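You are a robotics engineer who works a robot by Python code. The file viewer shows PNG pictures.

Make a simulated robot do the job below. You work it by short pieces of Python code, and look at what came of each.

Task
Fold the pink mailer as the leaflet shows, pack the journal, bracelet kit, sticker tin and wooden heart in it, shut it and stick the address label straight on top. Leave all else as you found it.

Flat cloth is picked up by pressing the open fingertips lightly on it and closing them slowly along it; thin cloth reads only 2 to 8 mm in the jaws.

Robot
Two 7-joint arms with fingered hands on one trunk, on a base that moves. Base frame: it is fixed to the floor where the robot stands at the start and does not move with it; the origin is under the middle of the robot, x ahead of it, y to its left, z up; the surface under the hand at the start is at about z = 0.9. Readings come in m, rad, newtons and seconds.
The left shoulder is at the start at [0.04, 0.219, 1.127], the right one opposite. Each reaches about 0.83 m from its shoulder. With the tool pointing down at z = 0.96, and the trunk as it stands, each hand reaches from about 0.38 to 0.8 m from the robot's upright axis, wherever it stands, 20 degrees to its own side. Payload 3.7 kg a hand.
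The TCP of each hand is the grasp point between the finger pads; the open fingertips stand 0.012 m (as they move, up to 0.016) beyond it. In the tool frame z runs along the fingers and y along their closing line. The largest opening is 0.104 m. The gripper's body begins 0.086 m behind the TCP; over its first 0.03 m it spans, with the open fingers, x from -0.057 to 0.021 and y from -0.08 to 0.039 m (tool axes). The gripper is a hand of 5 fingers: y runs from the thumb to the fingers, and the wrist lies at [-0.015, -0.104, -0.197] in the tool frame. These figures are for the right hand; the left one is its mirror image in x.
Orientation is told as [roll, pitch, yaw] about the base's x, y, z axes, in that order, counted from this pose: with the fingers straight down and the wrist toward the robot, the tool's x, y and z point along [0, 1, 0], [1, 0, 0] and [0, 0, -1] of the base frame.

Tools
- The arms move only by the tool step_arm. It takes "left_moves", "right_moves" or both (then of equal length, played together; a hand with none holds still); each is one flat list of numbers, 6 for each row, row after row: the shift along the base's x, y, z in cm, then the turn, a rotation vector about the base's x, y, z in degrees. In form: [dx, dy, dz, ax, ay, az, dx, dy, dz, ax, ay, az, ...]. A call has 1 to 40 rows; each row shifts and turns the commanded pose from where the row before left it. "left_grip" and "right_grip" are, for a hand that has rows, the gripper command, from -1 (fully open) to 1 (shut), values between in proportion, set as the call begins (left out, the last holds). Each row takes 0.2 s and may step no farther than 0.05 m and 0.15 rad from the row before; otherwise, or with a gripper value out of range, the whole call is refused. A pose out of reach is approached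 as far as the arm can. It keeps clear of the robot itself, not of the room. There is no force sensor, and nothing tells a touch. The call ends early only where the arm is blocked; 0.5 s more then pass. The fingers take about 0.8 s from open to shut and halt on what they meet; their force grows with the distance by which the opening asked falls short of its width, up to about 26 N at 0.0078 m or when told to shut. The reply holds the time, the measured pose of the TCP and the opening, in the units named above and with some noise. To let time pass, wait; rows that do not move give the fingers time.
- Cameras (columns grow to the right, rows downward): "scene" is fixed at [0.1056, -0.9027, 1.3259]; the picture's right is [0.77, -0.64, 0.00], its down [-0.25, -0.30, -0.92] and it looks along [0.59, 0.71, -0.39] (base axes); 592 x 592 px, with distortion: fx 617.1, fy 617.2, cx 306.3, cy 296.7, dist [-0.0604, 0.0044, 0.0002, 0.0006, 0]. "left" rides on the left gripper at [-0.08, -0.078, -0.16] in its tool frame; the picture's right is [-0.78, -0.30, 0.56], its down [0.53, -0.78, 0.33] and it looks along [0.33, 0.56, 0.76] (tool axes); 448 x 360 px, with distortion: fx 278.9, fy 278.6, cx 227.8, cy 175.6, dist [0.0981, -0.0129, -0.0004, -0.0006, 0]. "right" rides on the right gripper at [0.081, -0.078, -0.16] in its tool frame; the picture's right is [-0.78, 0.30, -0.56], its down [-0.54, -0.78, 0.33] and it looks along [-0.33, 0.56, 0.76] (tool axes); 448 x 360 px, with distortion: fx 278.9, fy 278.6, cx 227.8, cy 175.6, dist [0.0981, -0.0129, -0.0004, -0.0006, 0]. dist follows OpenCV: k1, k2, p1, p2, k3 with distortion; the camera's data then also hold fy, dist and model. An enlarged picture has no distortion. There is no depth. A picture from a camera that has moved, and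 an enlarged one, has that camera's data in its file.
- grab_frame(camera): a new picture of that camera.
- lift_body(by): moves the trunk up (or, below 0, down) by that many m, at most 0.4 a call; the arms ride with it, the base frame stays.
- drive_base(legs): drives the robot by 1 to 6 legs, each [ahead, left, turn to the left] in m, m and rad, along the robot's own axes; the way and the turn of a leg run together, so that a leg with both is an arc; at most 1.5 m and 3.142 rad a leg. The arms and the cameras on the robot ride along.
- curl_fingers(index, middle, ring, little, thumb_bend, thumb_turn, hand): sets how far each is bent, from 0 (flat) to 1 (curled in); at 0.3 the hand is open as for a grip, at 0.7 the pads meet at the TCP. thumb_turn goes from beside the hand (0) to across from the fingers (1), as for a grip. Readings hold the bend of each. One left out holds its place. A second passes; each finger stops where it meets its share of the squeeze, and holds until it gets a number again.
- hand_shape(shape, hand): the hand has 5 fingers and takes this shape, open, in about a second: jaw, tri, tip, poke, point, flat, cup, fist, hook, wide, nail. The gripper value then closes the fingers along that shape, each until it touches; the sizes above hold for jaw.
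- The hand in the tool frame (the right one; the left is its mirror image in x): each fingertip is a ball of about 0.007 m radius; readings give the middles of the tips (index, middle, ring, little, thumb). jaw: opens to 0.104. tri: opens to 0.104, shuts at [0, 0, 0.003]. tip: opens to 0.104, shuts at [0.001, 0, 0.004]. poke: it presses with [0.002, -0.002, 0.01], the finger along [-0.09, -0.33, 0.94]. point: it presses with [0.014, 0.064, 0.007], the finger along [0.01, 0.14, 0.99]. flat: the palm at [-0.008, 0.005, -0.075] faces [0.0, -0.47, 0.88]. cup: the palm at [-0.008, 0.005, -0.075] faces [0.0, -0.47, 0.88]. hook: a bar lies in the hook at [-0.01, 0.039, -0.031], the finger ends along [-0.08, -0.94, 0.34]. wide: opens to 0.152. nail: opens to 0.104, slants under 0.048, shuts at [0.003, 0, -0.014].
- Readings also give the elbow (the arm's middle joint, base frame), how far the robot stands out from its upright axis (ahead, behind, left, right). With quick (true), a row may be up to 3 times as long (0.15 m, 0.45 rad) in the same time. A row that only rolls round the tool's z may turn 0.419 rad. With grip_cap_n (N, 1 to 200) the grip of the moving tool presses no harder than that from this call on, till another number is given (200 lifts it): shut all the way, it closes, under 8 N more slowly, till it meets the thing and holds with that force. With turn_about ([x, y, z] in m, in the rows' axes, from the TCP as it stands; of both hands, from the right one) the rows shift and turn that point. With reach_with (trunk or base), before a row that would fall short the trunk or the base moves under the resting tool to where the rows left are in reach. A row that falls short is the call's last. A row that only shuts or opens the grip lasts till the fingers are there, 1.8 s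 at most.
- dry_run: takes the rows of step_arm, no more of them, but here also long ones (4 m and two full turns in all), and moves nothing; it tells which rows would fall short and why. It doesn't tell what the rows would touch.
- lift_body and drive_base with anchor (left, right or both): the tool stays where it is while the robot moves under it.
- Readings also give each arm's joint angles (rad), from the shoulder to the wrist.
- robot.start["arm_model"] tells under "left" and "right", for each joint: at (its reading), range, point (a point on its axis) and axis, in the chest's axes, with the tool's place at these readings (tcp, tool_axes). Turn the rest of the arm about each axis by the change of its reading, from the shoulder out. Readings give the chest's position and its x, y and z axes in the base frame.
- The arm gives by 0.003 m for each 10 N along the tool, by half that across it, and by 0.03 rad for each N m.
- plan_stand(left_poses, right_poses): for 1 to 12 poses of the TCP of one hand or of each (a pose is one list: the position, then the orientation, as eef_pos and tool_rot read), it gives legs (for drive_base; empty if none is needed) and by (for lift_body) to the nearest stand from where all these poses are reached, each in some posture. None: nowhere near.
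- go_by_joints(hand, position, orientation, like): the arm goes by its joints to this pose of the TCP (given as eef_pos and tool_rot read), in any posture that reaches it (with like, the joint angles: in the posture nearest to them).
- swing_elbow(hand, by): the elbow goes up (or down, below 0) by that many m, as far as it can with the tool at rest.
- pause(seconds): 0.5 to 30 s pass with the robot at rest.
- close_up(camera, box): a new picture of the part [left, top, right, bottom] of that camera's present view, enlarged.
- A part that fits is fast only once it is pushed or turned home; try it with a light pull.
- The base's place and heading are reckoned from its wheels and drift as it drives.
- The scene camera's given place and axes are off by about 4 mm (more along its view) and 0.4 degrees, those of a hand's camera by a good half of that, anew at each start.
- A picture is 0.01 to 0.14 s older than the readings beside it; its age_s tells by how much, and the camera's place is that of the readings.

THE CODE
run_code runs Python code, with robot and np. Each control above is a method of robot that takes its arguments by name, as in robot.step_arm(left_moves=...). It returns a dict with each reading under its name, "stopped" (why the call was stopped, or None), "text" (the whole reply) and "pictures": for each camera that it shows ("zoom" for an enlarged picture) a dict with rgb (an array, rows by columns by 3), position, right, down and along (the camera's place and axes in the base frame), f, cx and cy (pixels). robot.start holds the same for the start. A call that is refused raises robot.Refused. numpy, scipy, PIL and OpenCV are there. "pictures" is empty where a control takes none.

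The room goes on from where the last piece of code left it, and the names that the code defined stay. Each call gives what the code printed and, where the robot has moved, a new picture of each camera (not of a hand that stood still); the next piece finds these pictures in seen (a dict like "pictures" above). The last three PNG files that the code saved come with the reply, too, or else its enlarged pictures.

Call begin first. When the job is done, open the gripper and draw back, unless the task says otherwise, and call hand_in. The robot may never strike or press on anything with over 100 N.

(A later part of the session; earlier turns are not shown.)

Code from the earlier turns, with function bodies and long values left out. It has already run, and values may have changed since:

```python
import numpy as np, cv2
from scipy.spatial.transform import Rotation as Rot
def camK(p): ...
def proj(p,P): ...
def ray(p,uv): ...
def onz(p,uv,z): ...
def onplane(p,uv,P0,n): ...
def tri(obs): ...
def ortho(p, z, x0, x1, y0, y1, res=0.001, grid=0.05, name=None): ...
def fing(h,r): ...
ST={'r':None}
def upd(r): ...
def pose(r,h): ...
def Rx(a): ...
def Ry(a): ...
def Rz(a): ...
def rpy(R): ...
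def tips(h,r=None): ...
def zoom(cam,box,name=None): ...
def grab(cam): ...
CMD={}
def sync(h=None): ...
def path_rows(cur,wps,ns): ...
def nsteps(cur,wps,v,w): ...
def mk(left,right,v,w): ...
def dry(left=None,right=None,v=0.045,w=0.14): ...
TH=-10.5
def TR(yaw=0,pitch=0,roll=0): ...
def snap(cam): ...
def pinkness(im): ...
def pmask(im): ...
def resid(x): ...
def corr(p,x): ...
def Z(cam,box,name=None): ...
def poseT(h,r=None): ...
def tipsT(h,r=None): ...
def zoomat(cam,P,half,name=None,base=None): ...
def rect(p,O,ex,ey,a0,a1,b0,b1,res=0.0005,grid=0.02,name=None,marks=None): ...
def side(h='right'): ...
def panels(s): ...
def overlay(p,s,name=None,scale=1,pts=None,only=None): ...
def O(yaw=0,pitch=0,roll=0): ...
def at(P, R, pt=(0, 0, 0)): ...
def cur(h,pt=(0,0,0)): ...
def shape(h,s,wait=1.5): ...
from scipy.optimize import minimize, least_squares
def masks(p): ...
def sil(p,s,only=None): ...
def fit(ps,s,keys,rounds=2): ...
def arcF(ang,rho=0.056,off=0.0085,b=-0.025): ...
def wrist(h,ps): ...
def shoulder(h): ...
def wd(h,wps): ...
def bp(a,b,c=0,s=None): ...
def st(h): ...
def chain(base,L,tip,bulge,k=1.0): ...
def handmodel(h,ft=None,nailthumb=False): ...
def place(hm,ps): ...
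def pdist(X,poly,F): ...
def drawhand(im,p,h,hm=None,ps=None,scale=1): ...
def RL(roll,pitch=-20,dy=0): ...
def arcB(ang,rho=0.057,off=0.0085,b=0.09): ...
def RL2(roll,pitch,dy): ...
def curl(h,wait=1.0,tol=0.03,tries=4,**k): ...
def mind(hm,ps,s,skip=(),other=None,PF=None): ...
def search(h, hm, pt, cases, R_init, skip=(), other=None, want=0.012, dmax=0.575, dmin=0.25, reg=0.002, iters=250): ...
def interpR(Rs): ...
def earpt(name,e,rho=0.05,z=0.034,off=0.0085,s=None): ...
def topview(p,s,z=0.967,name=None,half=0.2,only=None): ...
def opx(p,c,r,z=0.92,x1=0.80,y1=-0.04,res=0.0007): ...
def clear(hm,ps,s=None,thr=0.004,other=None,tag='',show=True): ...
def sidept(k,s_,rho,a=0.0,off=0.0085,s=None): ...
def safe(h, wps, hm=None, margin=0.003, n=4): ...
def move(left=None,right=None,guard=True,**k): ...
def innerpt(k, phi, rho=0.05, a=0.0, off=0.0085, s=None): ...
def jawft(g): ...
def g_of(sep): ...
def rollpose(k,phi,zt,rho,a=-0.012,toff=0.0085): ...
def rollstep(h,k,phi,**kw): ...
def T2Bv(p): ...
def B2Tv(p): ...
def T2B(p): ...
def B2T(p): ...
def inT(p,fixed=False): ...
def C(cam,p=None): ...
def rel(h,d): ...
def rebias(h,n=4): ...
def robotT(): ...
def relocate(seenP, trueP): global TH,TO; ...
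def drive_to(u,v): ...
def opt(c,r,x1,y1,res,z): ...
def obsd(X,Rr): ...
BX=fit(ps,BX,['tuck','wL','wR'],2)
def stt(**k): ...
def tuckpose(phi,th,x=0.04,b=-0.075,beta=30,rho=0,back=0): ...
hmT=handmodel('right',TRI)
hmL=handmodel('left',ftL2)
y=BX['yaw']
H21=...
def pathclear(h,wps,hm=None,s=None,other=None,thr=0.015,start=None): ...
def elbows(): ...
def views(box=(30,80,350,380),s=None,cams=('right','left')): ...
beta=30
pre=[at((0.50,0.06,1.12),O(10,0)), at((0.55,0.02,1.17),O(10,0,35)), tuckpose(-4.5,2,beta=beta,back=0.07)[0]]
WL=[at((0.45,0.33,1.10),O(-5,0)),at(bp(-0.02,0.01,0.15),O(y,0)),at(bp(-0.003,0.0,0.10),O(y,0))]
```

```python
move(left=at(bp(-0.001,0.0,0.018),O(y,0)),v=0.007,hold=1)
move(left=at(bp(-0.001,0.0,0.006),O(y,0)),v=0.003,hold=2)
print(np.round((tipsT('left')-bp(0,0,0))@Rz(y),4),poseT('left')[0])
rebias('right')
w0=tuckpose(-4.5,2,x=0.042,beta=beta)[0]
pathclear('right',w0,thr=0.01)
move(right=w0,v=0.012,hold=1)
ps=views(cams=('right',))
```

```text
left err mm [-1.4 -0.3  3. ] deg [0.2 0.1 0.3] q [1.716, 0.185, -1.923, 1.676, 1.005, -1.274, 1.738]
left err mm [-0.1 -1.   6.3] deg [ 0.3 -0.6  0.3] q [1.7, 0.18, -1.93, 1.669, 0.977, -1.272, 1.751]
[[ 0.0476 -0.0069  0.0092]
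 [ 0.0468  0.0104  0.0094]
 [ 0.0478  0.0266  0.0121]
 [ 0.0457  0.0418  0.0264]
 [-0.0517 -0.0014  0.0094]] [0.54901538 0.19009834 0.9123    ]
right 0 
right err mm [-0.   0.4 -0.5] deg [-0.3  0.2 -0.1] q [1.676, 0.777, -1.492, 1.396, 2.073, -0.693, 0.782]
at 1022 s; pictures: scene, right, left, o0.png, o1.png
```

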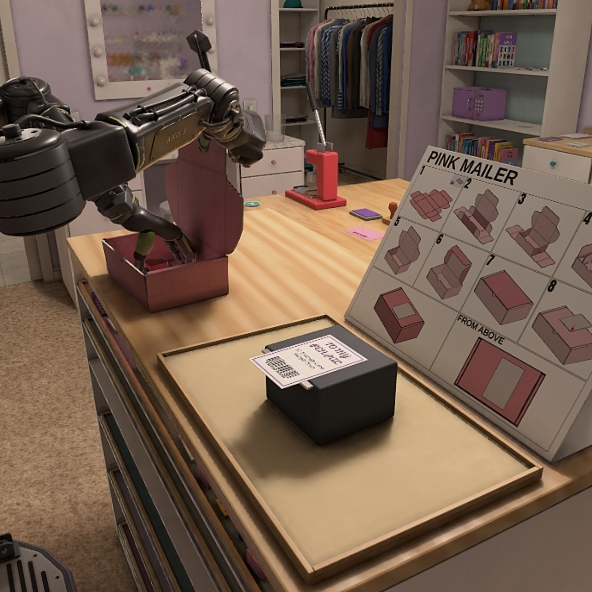

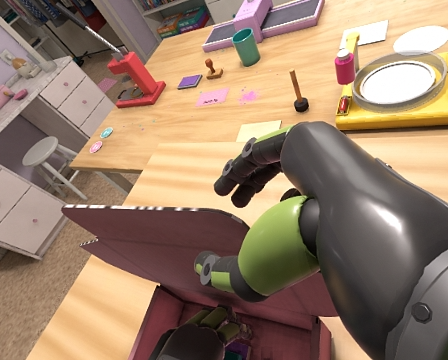

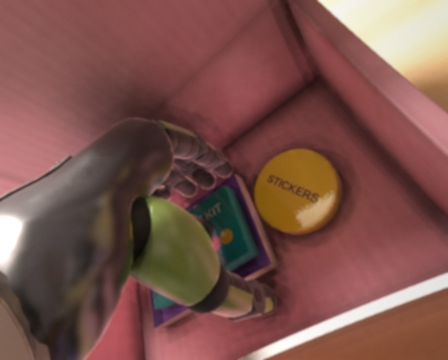

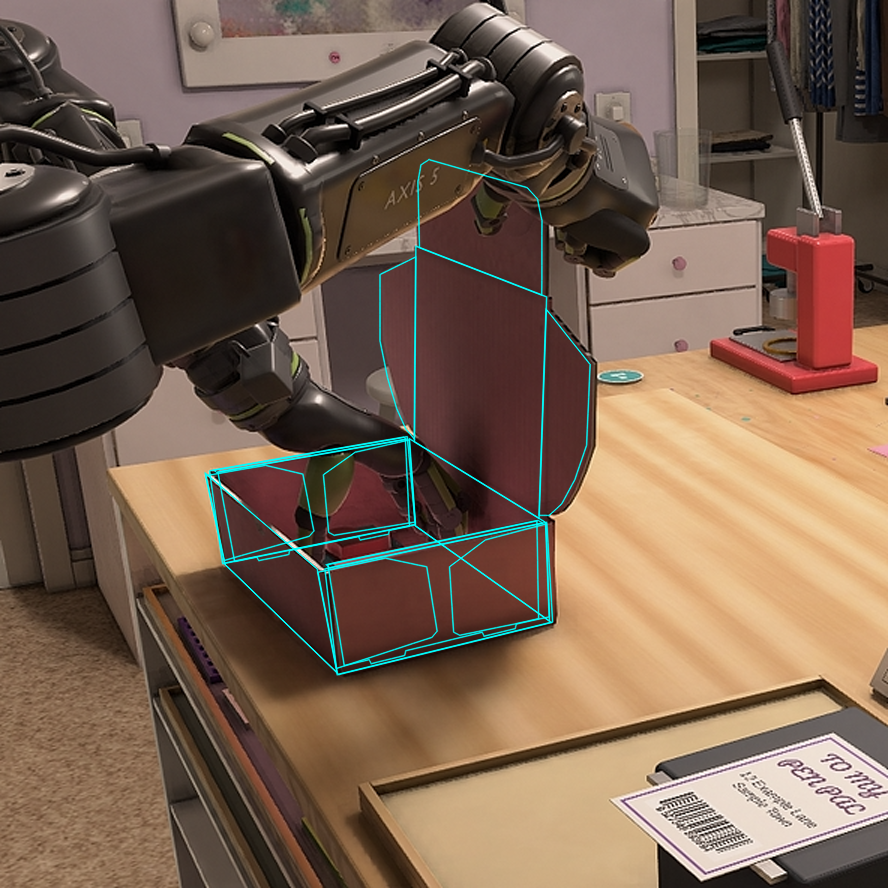

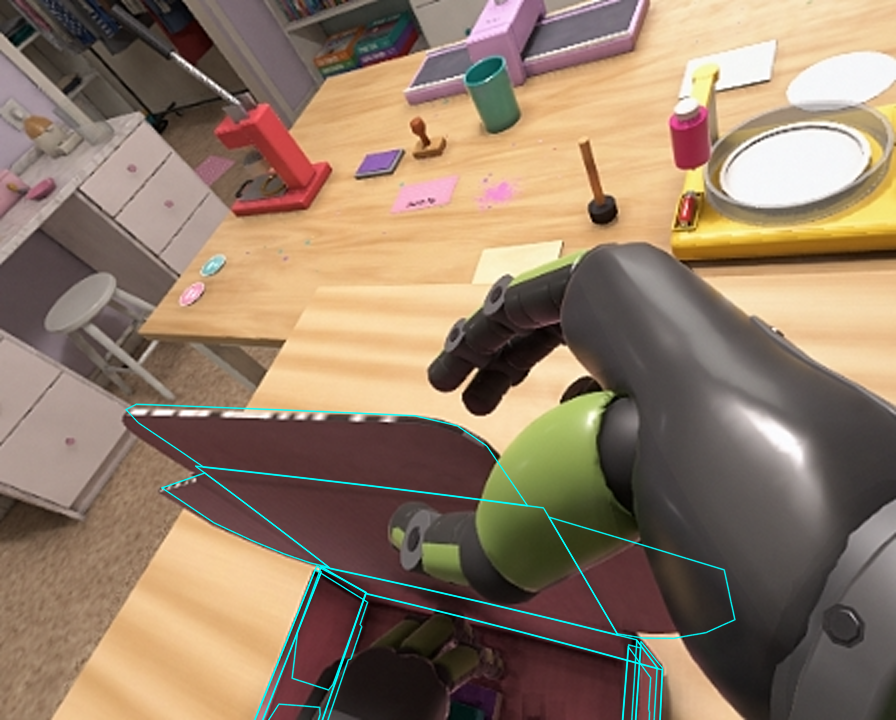

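```python
move(left=at(bp(-0.001,0.0,0.003),O(y,0)),v=0.003,hold=1)
move(right=rel('right',(0,0,0)),rg=1,grip_cap_n=24,hold=6)
print(ST['r']['right_grip_width'],ST['r']['right_fingertips'])
seq=[tuckpose(phi,th,x=0.042,beta=beta,rho=rho)[0] for phi,th,rho in ((0,10,4),(4,20,6),(6,30,6),(6,45,3))]
move(right=seq,v=0.008,w=0.06,hold=1)
print(ST['r']['right_grip_width'],ST['r']['right_fingertips'],elbows())
ps=views(s=stt(lid=6,tuck=45),cams=('right',))
```

```text
left err mm [ 1.9 -1.5 11.3] deg [-0.1 -0.2  0.2] q [1.7, 0.182, -1.925, 1.662, 0.988, -1.267, 1.738]
right err mm [-0.3  1.  -1.2] deg [-0.4  0.3 -0.2] q [1.676, 0.777, -1.494, 1.396, 2.07, -0.695, 0.787]
0.0 [[0.0117, 0.0032, 0.0026], [-0.0095, 0.0044, 0.0029], [-0.025, -0.0051, -0.0652], [-0.0368, -0.0064, -0.071], [0.0011, -0.0081, 0.0026]]
right err mm [-2.1 -1.4  4.9] deg [ 0.2  0.3 -0.4] q [0.709, 0.798, -0.586, 1.855, 1.977, -0.234, -0.272]
0.0 [[0.0089, 0.0091, 0.0051], [-0.0102, 0.0018, 0.0038], [-0.025, -0.0051, -0.0652], [-0.0368, -0.0064, -0.071], [0.003, -0.0052, 0.0018]] {'left': [0.384, 0.471, 1.207], 'right': [0.239, -0.229, 1.01]}
at 1030 s; pictures: scene, right, o0.png, o1.png
```

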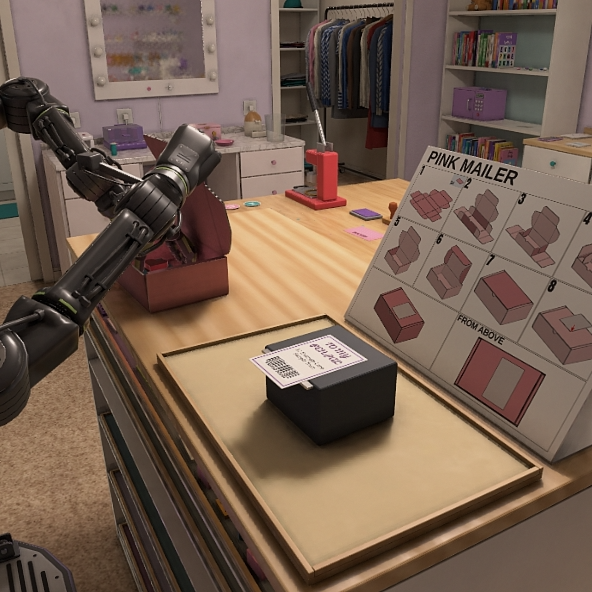

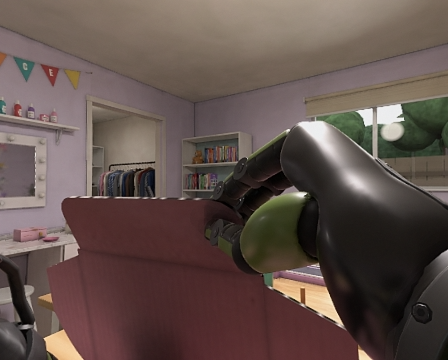

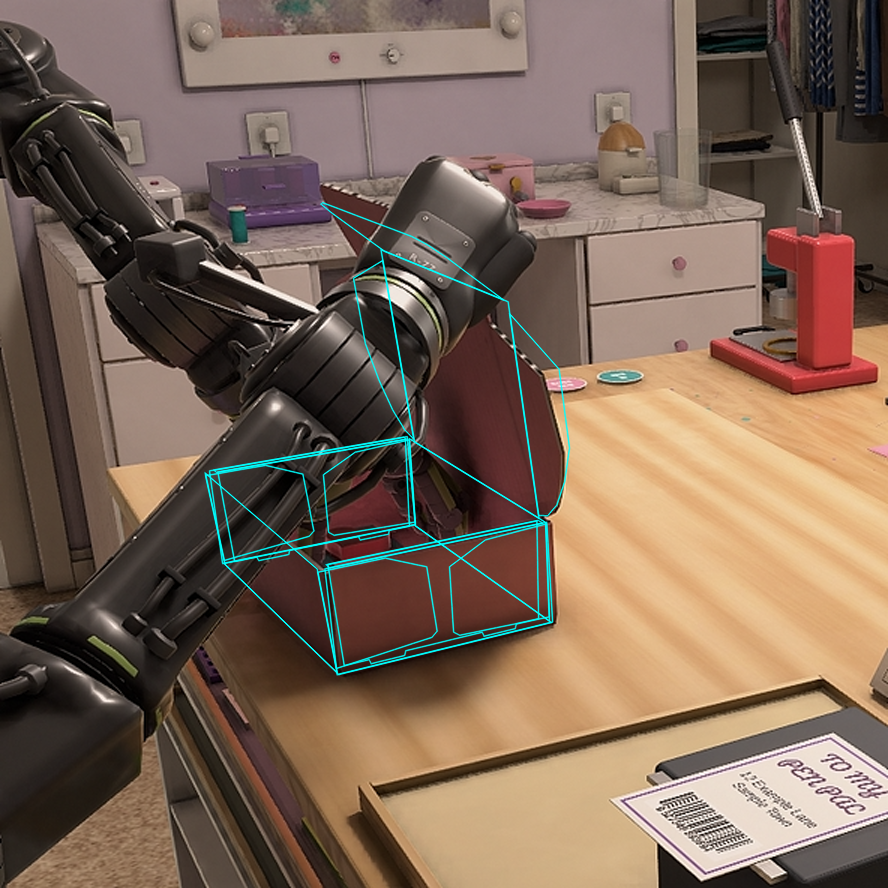

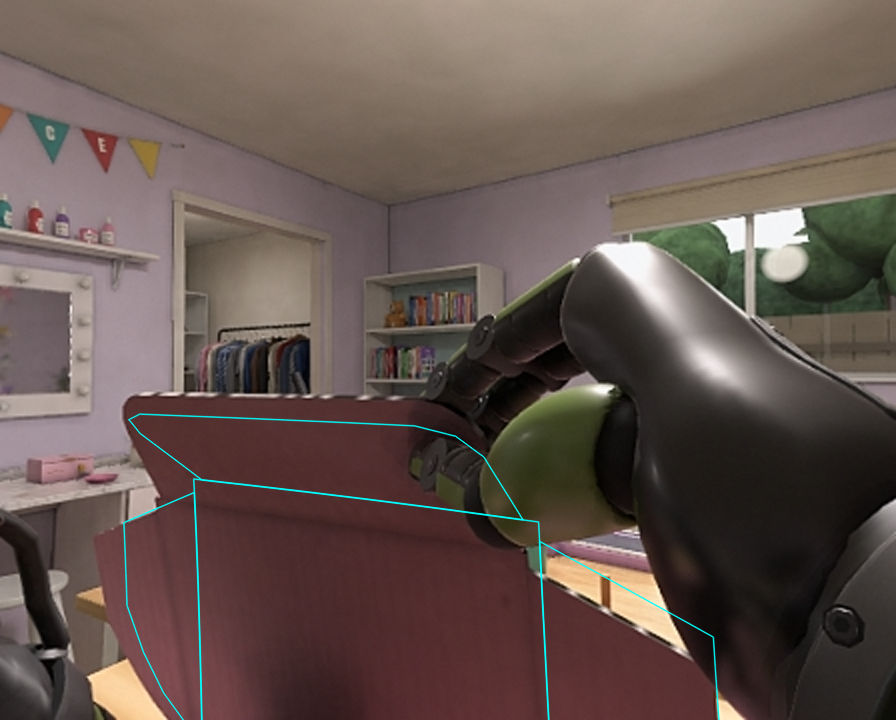

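```python
H22='''
def pfit(obs,s,keys):
    # obs: (picture, panel, (x,y) in the panel, pixel in the saved picture, scale)
    x0=np.array([s.get(k,0) for k in keys],float); sc=np.array([0.001 if k in('u','v','z') else 1 for k in keys])
    def res(x):
        t=dict(s); t.update(zip(keys,x0+x*sc)); F=panels(t)[1]; r=[]
        for p,n,xy,px,k in obs:
            o,e,tt,nn=F[n]; r+=list((proj(p,o+e*xy[0]+tt*xy[1])[0]+0.5)*k-0.5-np.array(px))
        return np.array(r)
    o=least_squares(res,np.zeros(len(keys))); t=dict(s); t.update({k:round(float(v),4 if k in('u','v','z') else 1) for k,v in zip(keys,x0+o.x*sc)})
    print({k:t[k] for k in keys},np.round(o.fun)); return t
'''
open('helpers22.py','w').write(H22); exec(H22)
pr=ps[1]; pS=ps[0]
s1=pfit([(pr,'tuck',(0.057,0.089),(128,400),2),(pr,'tuck',(0,0.095),(158,497),2),(pr,'wL',(0.059,0.112),(95,538),2),(pr,'lid',(0.1415,-0.1015),(527,550),2),(pS,'wR',(0.059,0.112),(548,372),1.5),(pS,'tuck',(0.057,0.089),(322,187),1.5)],stt(lid=12,tuck=25),['lid','tuck'])
overlay(pr,s1,'o1.png',2); overlay(pS,s1,'o0.png',1.5)
o,e,t,n=panels(s1)[1]['tuck']; print(np.round((tipsT('right')-o)@np.array([e,t,n]).T,4))
```

```text
{'lid': 14.1, 'tuck': 12.5} [ -0.  -5.   8.  -4.  -1.  -4.  -8.  -7. -13.   5.  -4.  -1.]
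[[ 0.048  -0.07   -0.0071]
 [ 0.0305 -0.0807 -0.0077]
 [ 0.0467 -0.1477  0.0089]
 [ 0.0396 -0.1586  0.0068]
 [ 0.0384 -0.0757  0.0041]]
at 1030 s; pictures: o1.png, o0.png
```

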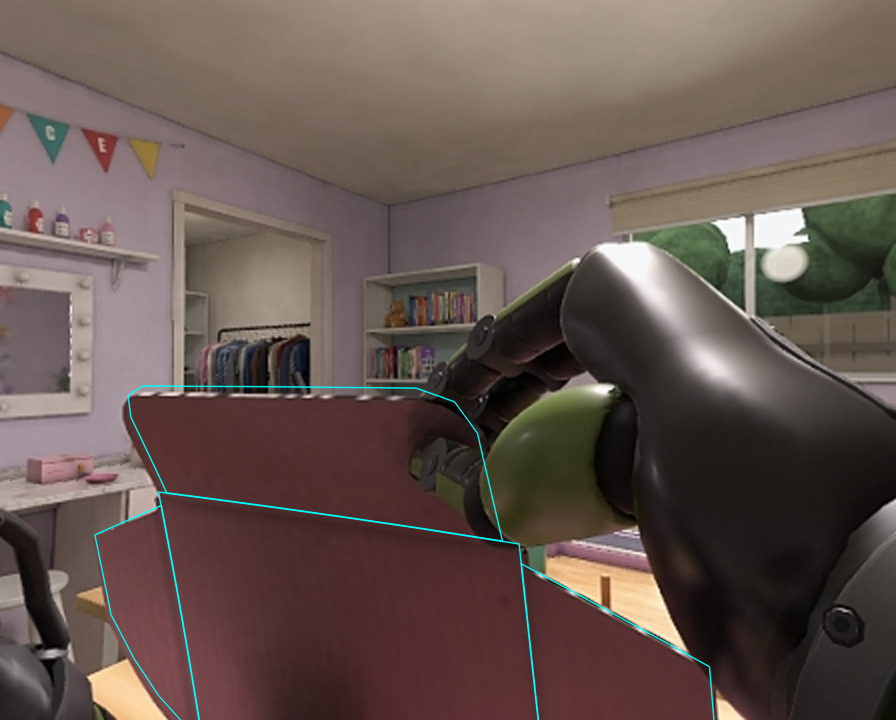

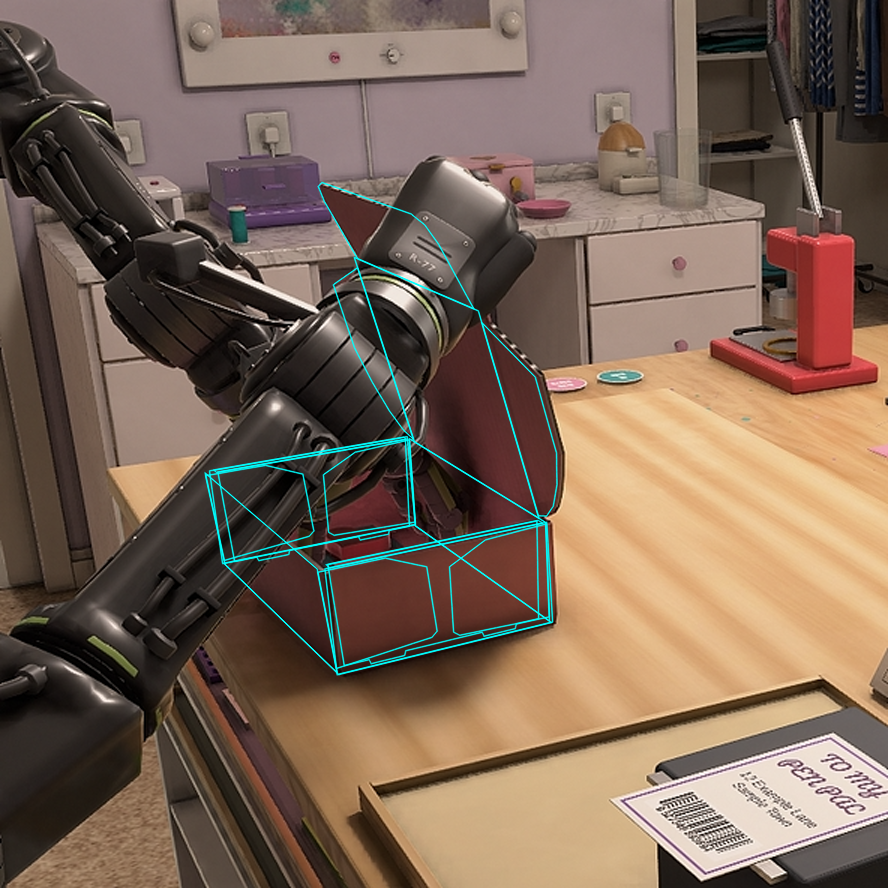

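```python
r=upd(robot.swing_elbow(hand='right',by=0.08)); print(r['stopped'],elbows(),r['right_joint angles'])
seq=[tuckpose(phi,th,x=0.040,beta=beta,rho=rho)[0] for phi,th,rho in ((12,32,22),(12,45,18))]
wd('right',seq)
for w in seq: print({k:round(v*1000) for k,v in clear(hmT,w,stt(lid=14,tuck=30),0.015,other=(hmL,CMD['left']),show=False).items() if k[1]!='tuck'})
move(right=seq,v=0.006,w=0.05,hold=1,rg=1,grip_cap_n=200)
print(ST['r']['right_grip_width'],ST['r']['right_fingertips'],elbows())
ps=views(s=stt(lid=12,tuck=45),cams=('right',))
```

```text
None {'left': [0.384, 0.471, 1.207], 'right': [0.241, -0.25, 1.044]} [0.84, 0.899, -0.791, 1.854, 2.578, -0.124, -0.782]
  wrist [ 0.467 -0.072  1.081] d 0.408
  wrist [ 0.472 -0.071  1.055] d 0.418
{}
{}
right err mm [-0.1 -1.1  2.5] deg [ 0.3 -0.  -0.2] q [0.476, 0.536, -0.298, 1.78, 2.423, -0.489, -1.189]
0.0 [[0.0082, 0.0081, 0.0051], [-0.0098, 0.0014, 0.0027], [-0.025, -0.0051, -0.0652], [-0.0368, -0.0064, -0.071], [0.0007, -0.0061, 0.0021]] {'left': [0.385, 0.467, 1.207], 'right': [0.219, -0.168, 0.942]}
at 1034 s; pictures: scene, right, o0.png, o1.png
```

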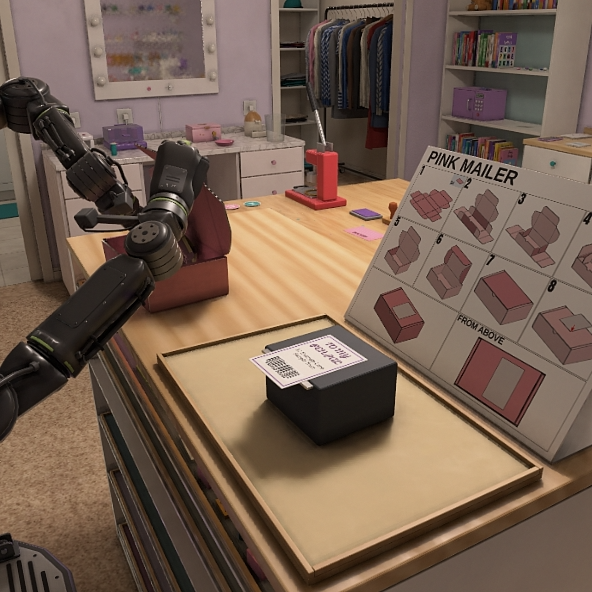

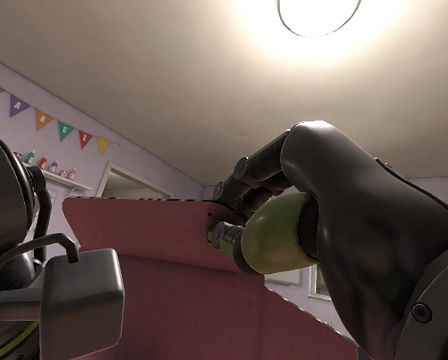

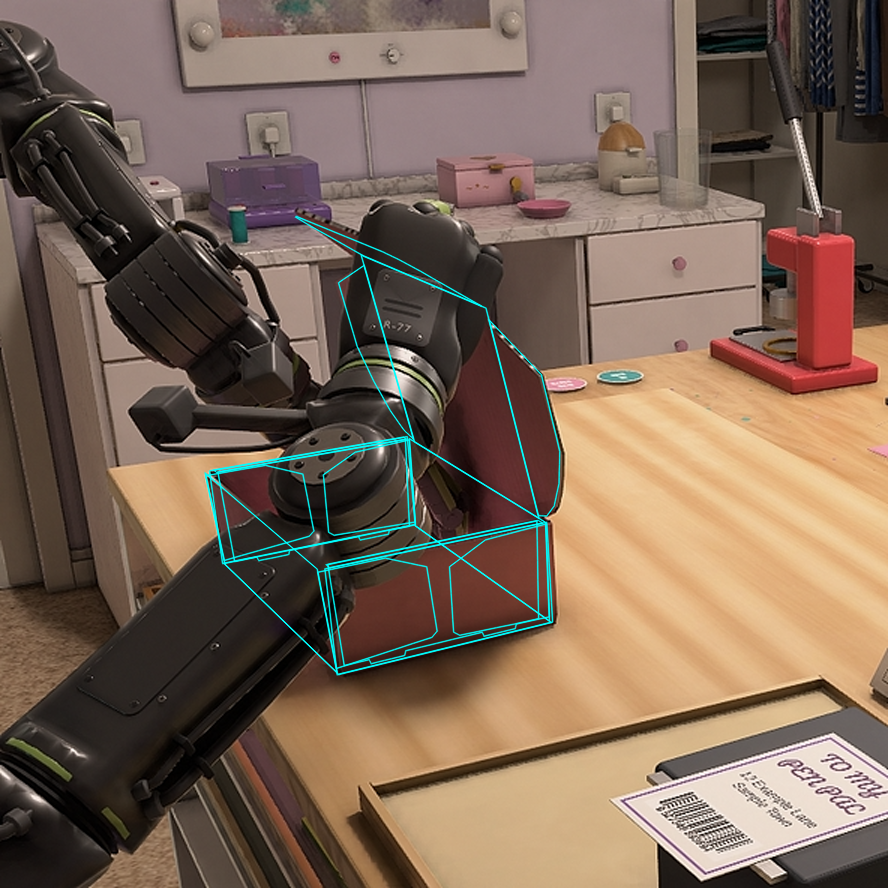

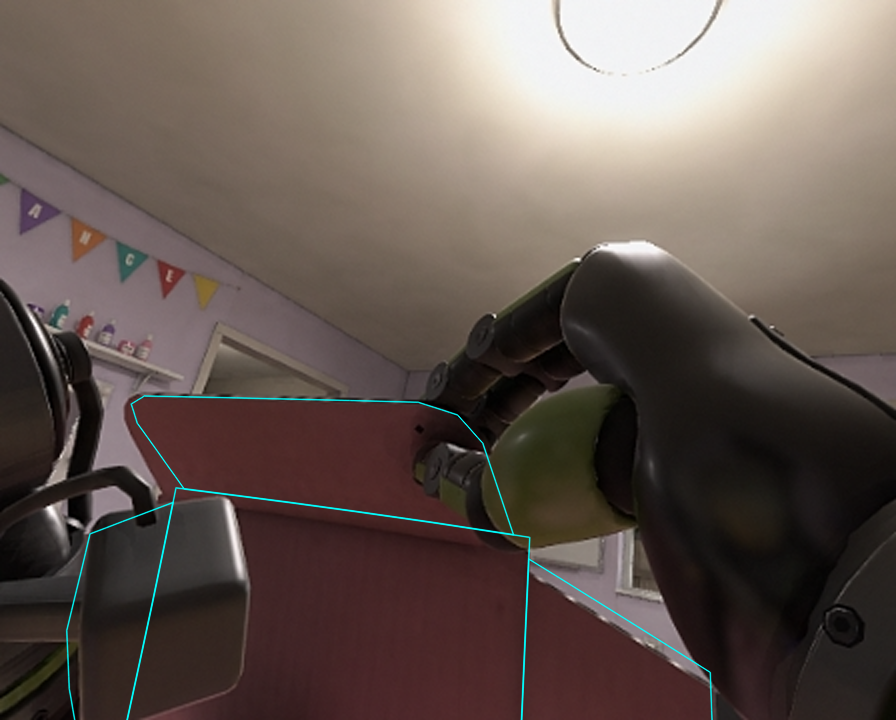

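```python
plan=((8,58,9),(3,72,0),(-2,85,-8))
seq=[tuckpose(phi,th,x=0.039,beta=beta,rho=rho)[0] for phi,th,rho in plan]
wd('right',seq)
for w,(phi,th,rho) in zip(seq,plan): print({k:round(v*1000) for k,v in clear(hmT,w,stt(lid=phi,tuck=th),0.015,other=(hmL,CMD['left']),show=False).items() if k[1]!='tuck'})
move(right=seq,v=0.006,w=0.05,hold=1)
print(ST['r']['right_grip_width'],ST['r']['right_fingertips'],elbows())
ps=views(s=stt(lid=-2,tuck=85),cams=('right',))
```

```text
wrist [ 0.479 -0.071  1.051] d 0.427
  wrist [ 0.489 -0.07   1.046] d 0.438
  wrist [ 0.501 -0.069  1.041] d 0.450
{}
{}
{}
right err mm [-2.1  0.8  2. ] deg [ 0.2  0.2 -0.2] q [0.525, 0.473, -0.307, 1.642, 2.435, -0.56, -1.255]
0.0 [[0.0064, 0.0036, 0.0037], [-0.0078, 0.005, 0.0038], [-0.025, -0.0051, -0.0652], [-0.0368, -0.0064, -0.071], [-0.0035, -0.0068, 0.0015]] {'left': [0.385, 0.467, 1.207], 'right': [0.235, -0.15, 0.939]}
at 1036 s; pictures: scene, right, o0.png, o1.png
```

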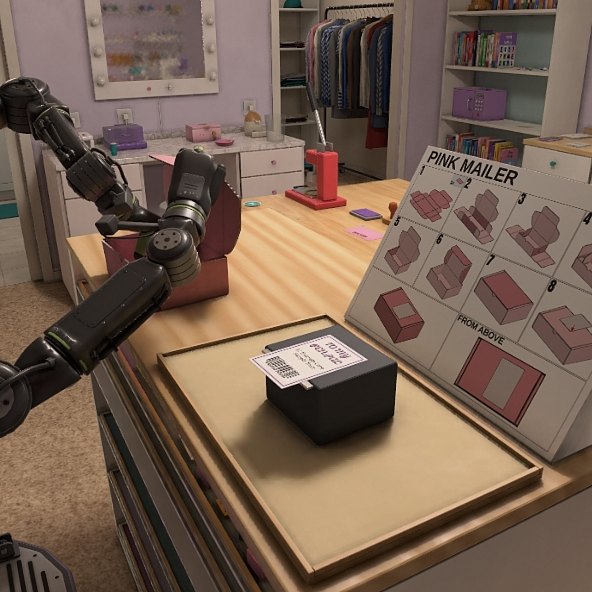

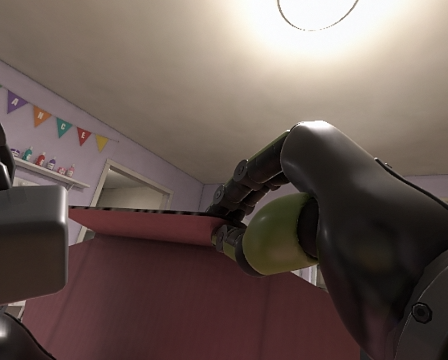

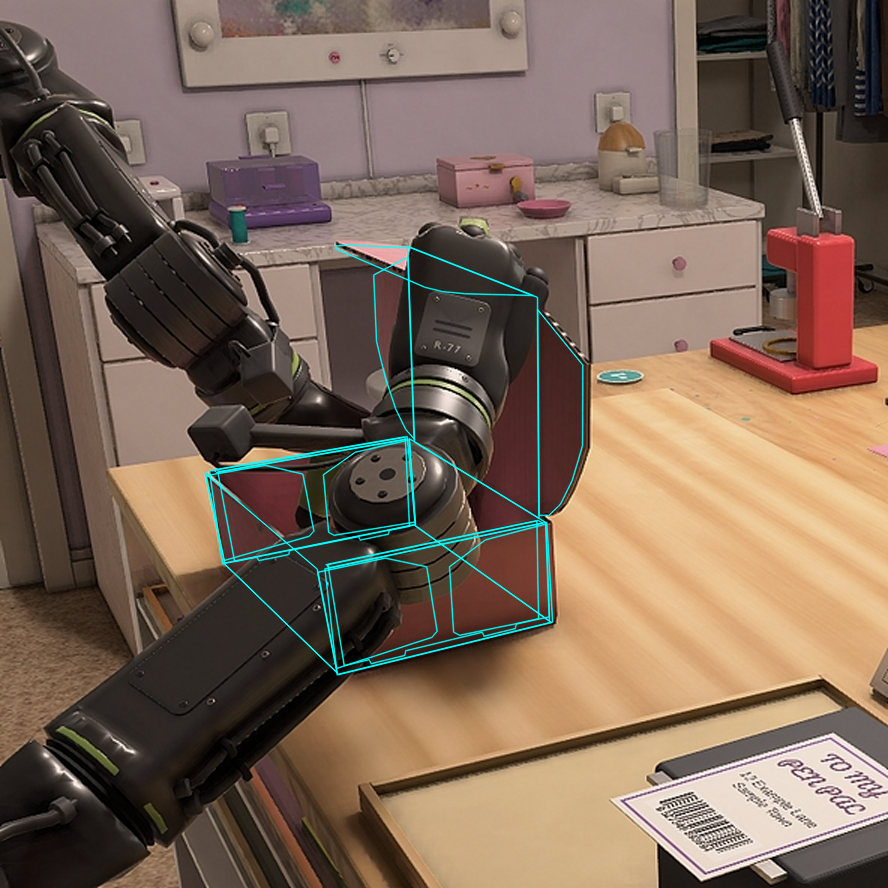

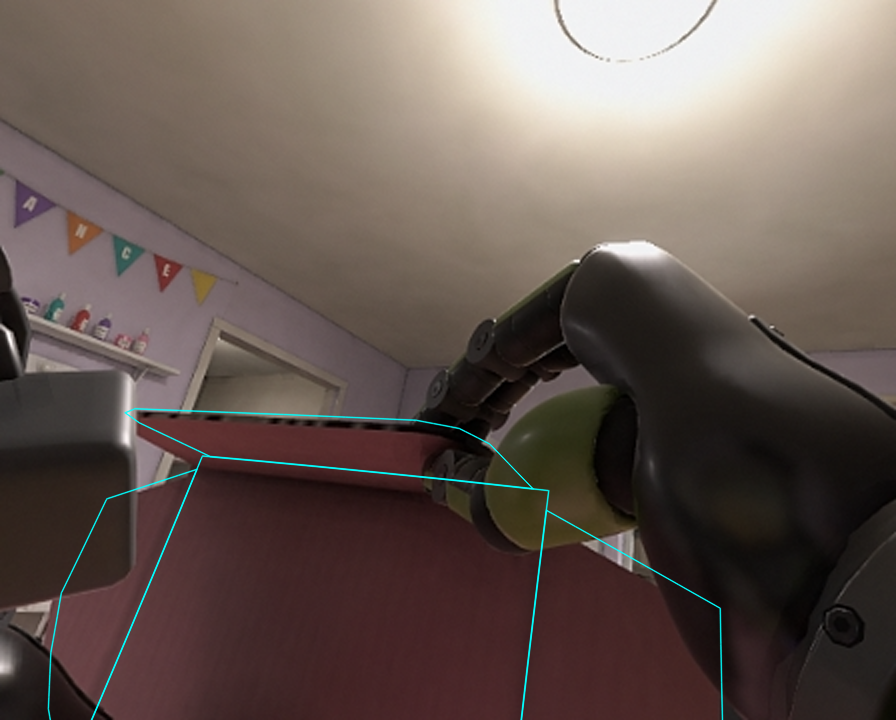

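```python
print(C('right')['position'],C('left')['position'])
plan=((-6,97,-16),(-8,107,-22))
seq=[tuckpose(phi,th,x=0.039,beta=beta,rho=rho)[0] for phi,th,rho in plan]
wd('right',seq)
for w,(phi,th,rho) in zip(seq,plan): print({k:round(v*1000) for k,v in clear(hmT,w,stt(lid=phi,tuck=th),0.03,other=(hmL,CMD['left']),show=False).items() if k[1]!='tuck'})
```

```text
[0.43232765 0.0040805  1.07836164] [0.47625017 0.1003481  1.07347979]
  wrist [ 0.51  -0.068  1.034] d 0.461
  wrist [ 0.518 -0.068  1.024] d 0.472
{('middle2', 'lid'): 26, ('middleT', 'lid'): 21, ('middleT', 'wR'): 30, ('little1', 'wR'): 26, ('little2', 'wR'): 26}
{('middle2', 'lid'): 24, ('middleT', 'lid'): 20, ('thumbT', 'lid'): 29, ('middleT', 'wR'): 28, ('ring1', 'wR'): 27, ('ring2', 'wR'): 27, ('little1', 'wR'): 23, ('little2', 'wR'): 23, ('littleT', 'wR'): 30}
at 1036 s; pictures: none, as the robot has not moved
```

```python
move(right=seq,v=0.005,w=0.05,hold=2)
print(ST['r']['right_grip_width'],ST['r']['right_fingertips'],elbows())
ps=views(s=stt(lid=-8,tuck=107),cams=('right',))
```

```text
right err mm [-2.   1.6  3.9] deg [ 0.2 -0.3 -0.1] q [0.543, 0.401, -0.274, 1.536, 2.438, -0.66, -1.344]
0.0 [[0.0084, 0.0021, 0.0041], [-0.008, 0.0074, 0.0035], [-0.025, -0.0051, -0.0652], [-0.0368, -0.0064, -0.071], [-0.0046, -0.0065, 0.0017]] {'left': [0.385, 0.467, 1.207], 'right': [0.246, -0.128, 0.933]}
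at 1038 s; pictures: scene, right, o0.png, o1.png
```

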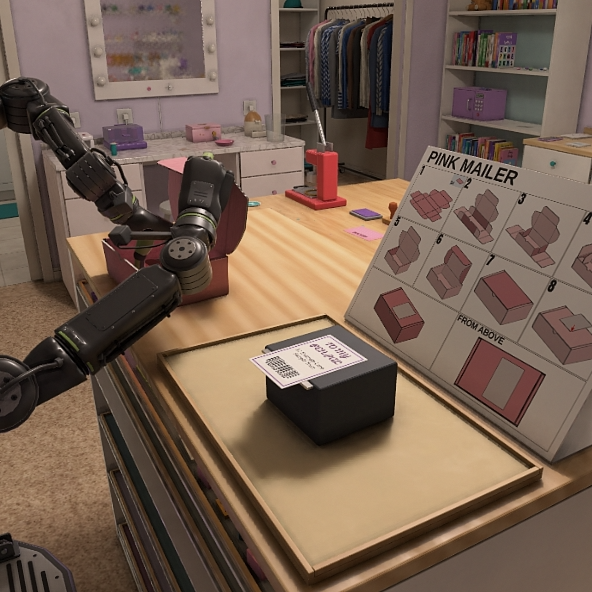

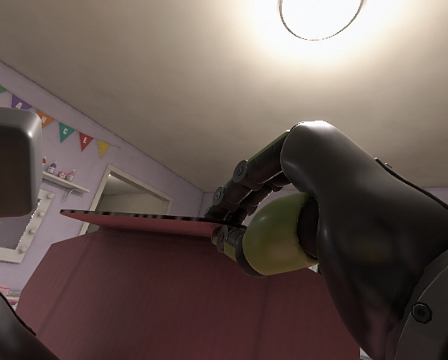

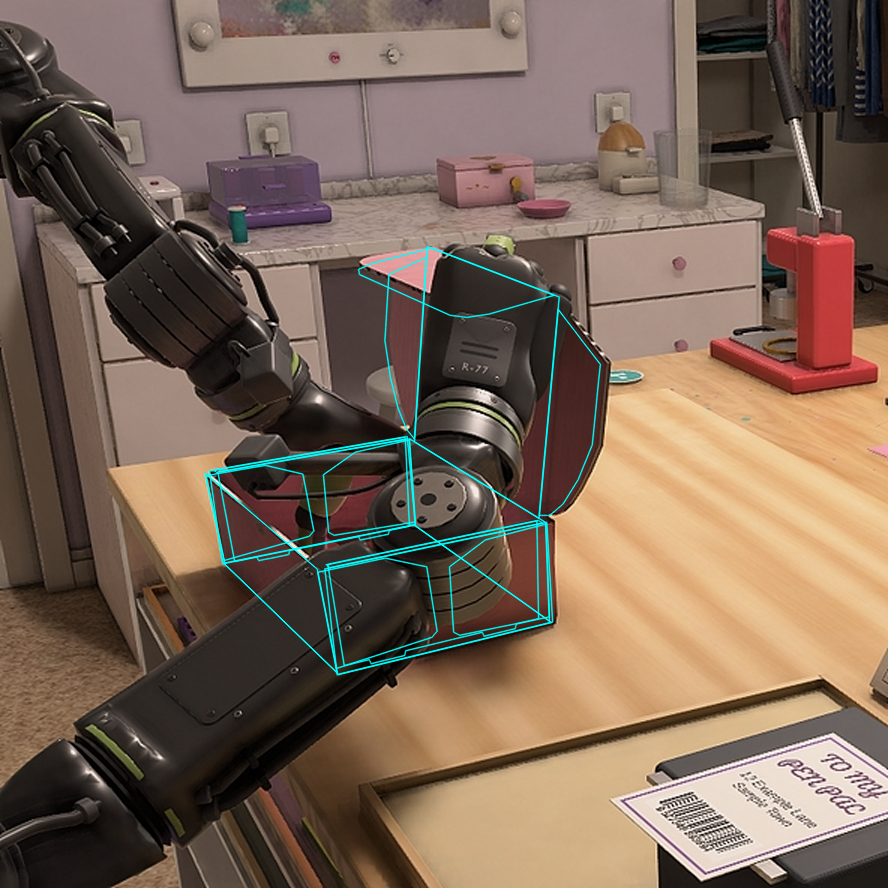

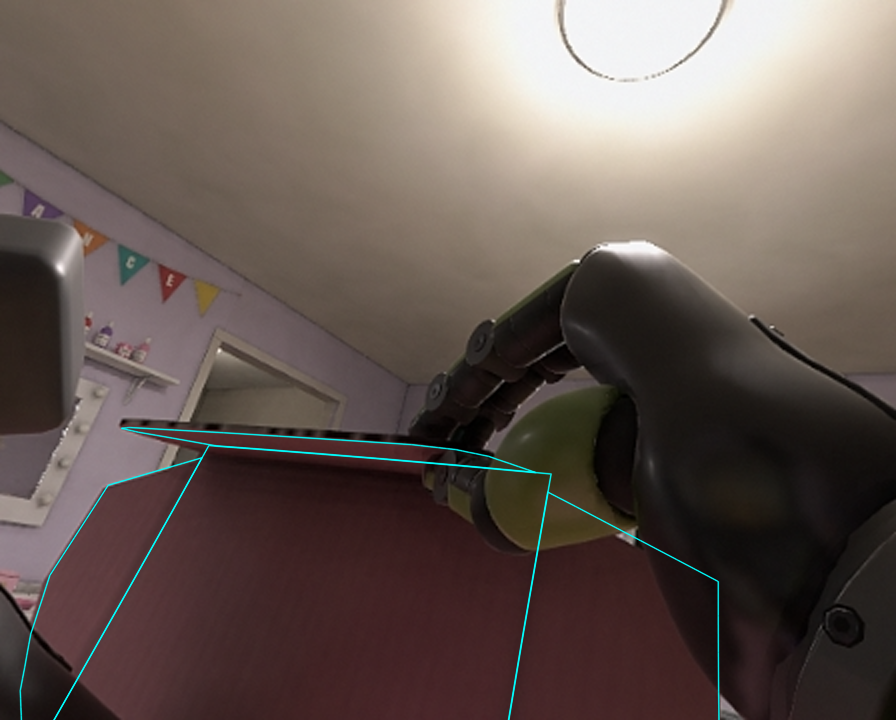

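```python
seq=[tuckpose(phi,th,x=0.039,beta=beta,rho=rho)[0] for phi,th,rho in ((-5,88,-12),(-4,72,-2))]
move(right=seq,v=0.006,w=0.05,hold=1)
move(right=rel('right',(0,0,0)),rg=0.3,hold=5)
move(right=tuckpose(-4,72,x=0.039,beta=beta,rho=-8,back=0.08)[0],v=0.012,hold=2)
print(elbows())
ps=views(s=stt(lid=-4,tuck=72),cams=('right','left'))
```

```text
right err mm [-0.9  2.   1.7] deg [-0.   0.4 -0.3] q [0.614, 0.602, -0.445, 1.691, 2.386, -0.396, -0.993]
right err mm [-0.9  1.8  1.3] deg [-0.1  0.2 -0.3] q [0.614, 0.6, -0.445, 1.689, 2.386, -0.398, -0.995]
right err mm [-0.2  1.1 -0.4] deg [-0.1  0.1 -0.1] q [0.531, 0.838, -0.342, 1.796, 2.45, -0.433, -0.81]
{'left': [0.385, 0.467, 1.207], 'right': [0.203, -0.242, 0.998]}
at 1044 s; pictures: scene, right, o0.png, o1.png, o2.png
```

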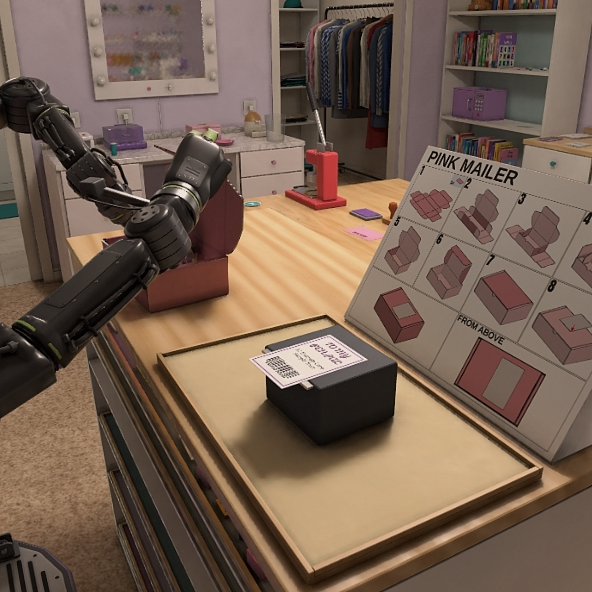

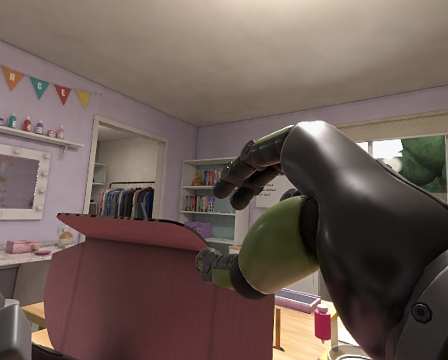

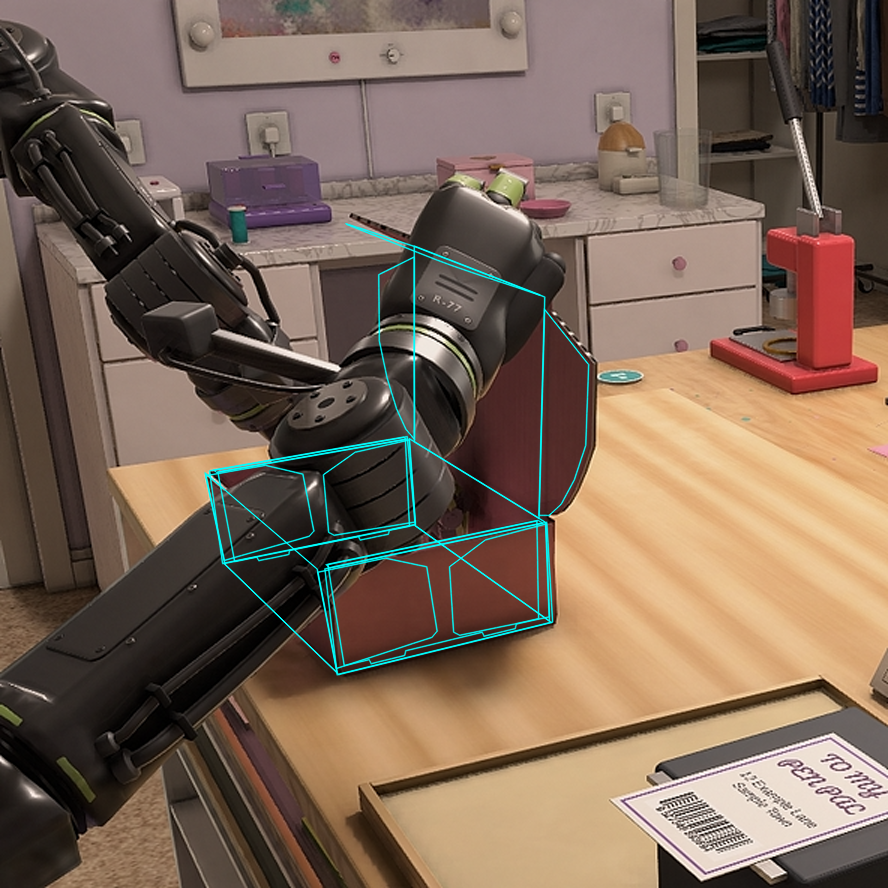

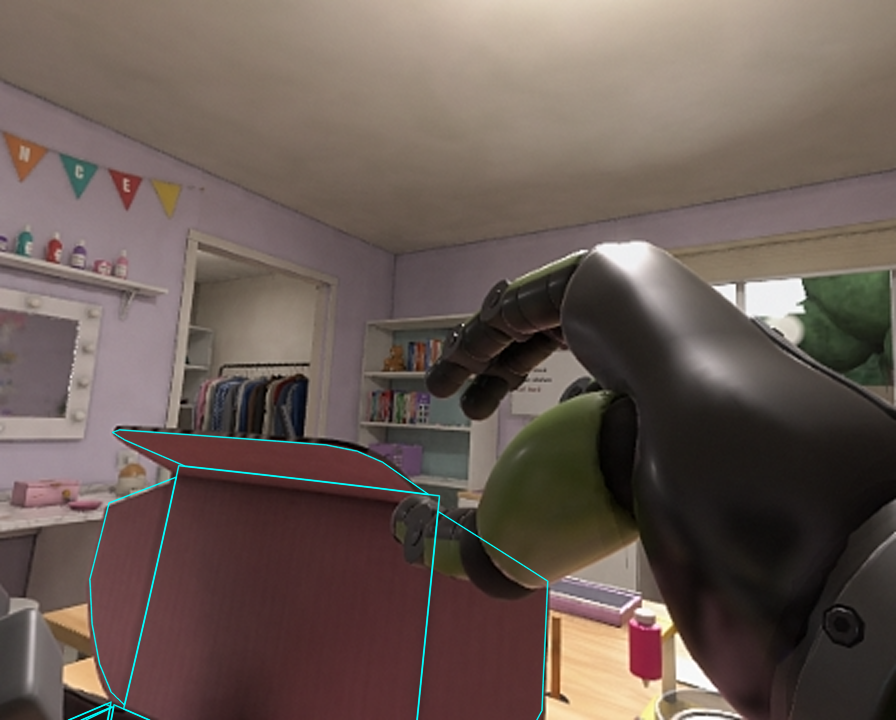

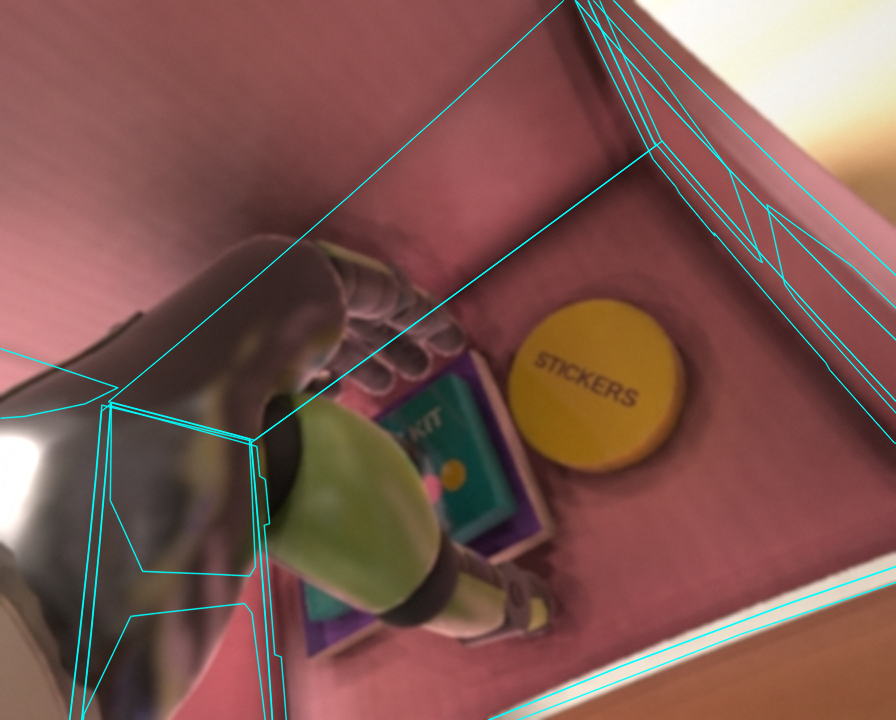

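```python
BX.update(tuck=67,lid=-4.5)
W=[at((0.52,0.0,1.15),O(25,0,45)),at((0.50,-0.06,1.12),O(40,-8))]
pathclear('right',W,other=(hmL,CMD['left']),thr=0.03)
move(right=W,v=0.025,w=0.1)
print(elbows(),ST['r']['right_joint angles'])
shape('right','poke',1.5); curl('right',index=0)
IR=np.array(ST['r']['right_fingertips'][0]); print(IR)
hmI=handmodel('right')
```

```text
right 0 
right 1 
right err mm [-0.1  0.8  0.4] deg [ 0. -0. -0.] q [1.461, 1.253, -1.002, 1.916, 1.707, -1.234, -0.003]
{'left': [0.385, 0.467, 1.207], 'right': [0.193, -0.306, 1.172]} [1.461, 1.253, -1.002, 1.916, 1.707, -1.234, -0.003]
right poke [0.71, 0.93, 0.95, 0.96, 1.0, 1.0] [[0.0016, 0.0002, 0.0024], [-0.008, -0.0028, -0.047], [-0.0247, -0.0075, -0.0548], [-0.0376, -0.0077, -0.0621], [0.0059, -0.0031, -0.0416]]
right [0.0, 0.93, 0.95, 0.96, 1.0, 1.0] [[0.0124, 0.0978, -0.0258], [-0.008, -0.0028, -0.047], [-0.0247, -0.0075, -0.0548], [-0.0376, -0.0077, -0.0621], [0.0059, -0.0031, -0.0416]]
[ 0.0124  0.0978 -0.0258]
at 1061 s; pictures: scene, right
```

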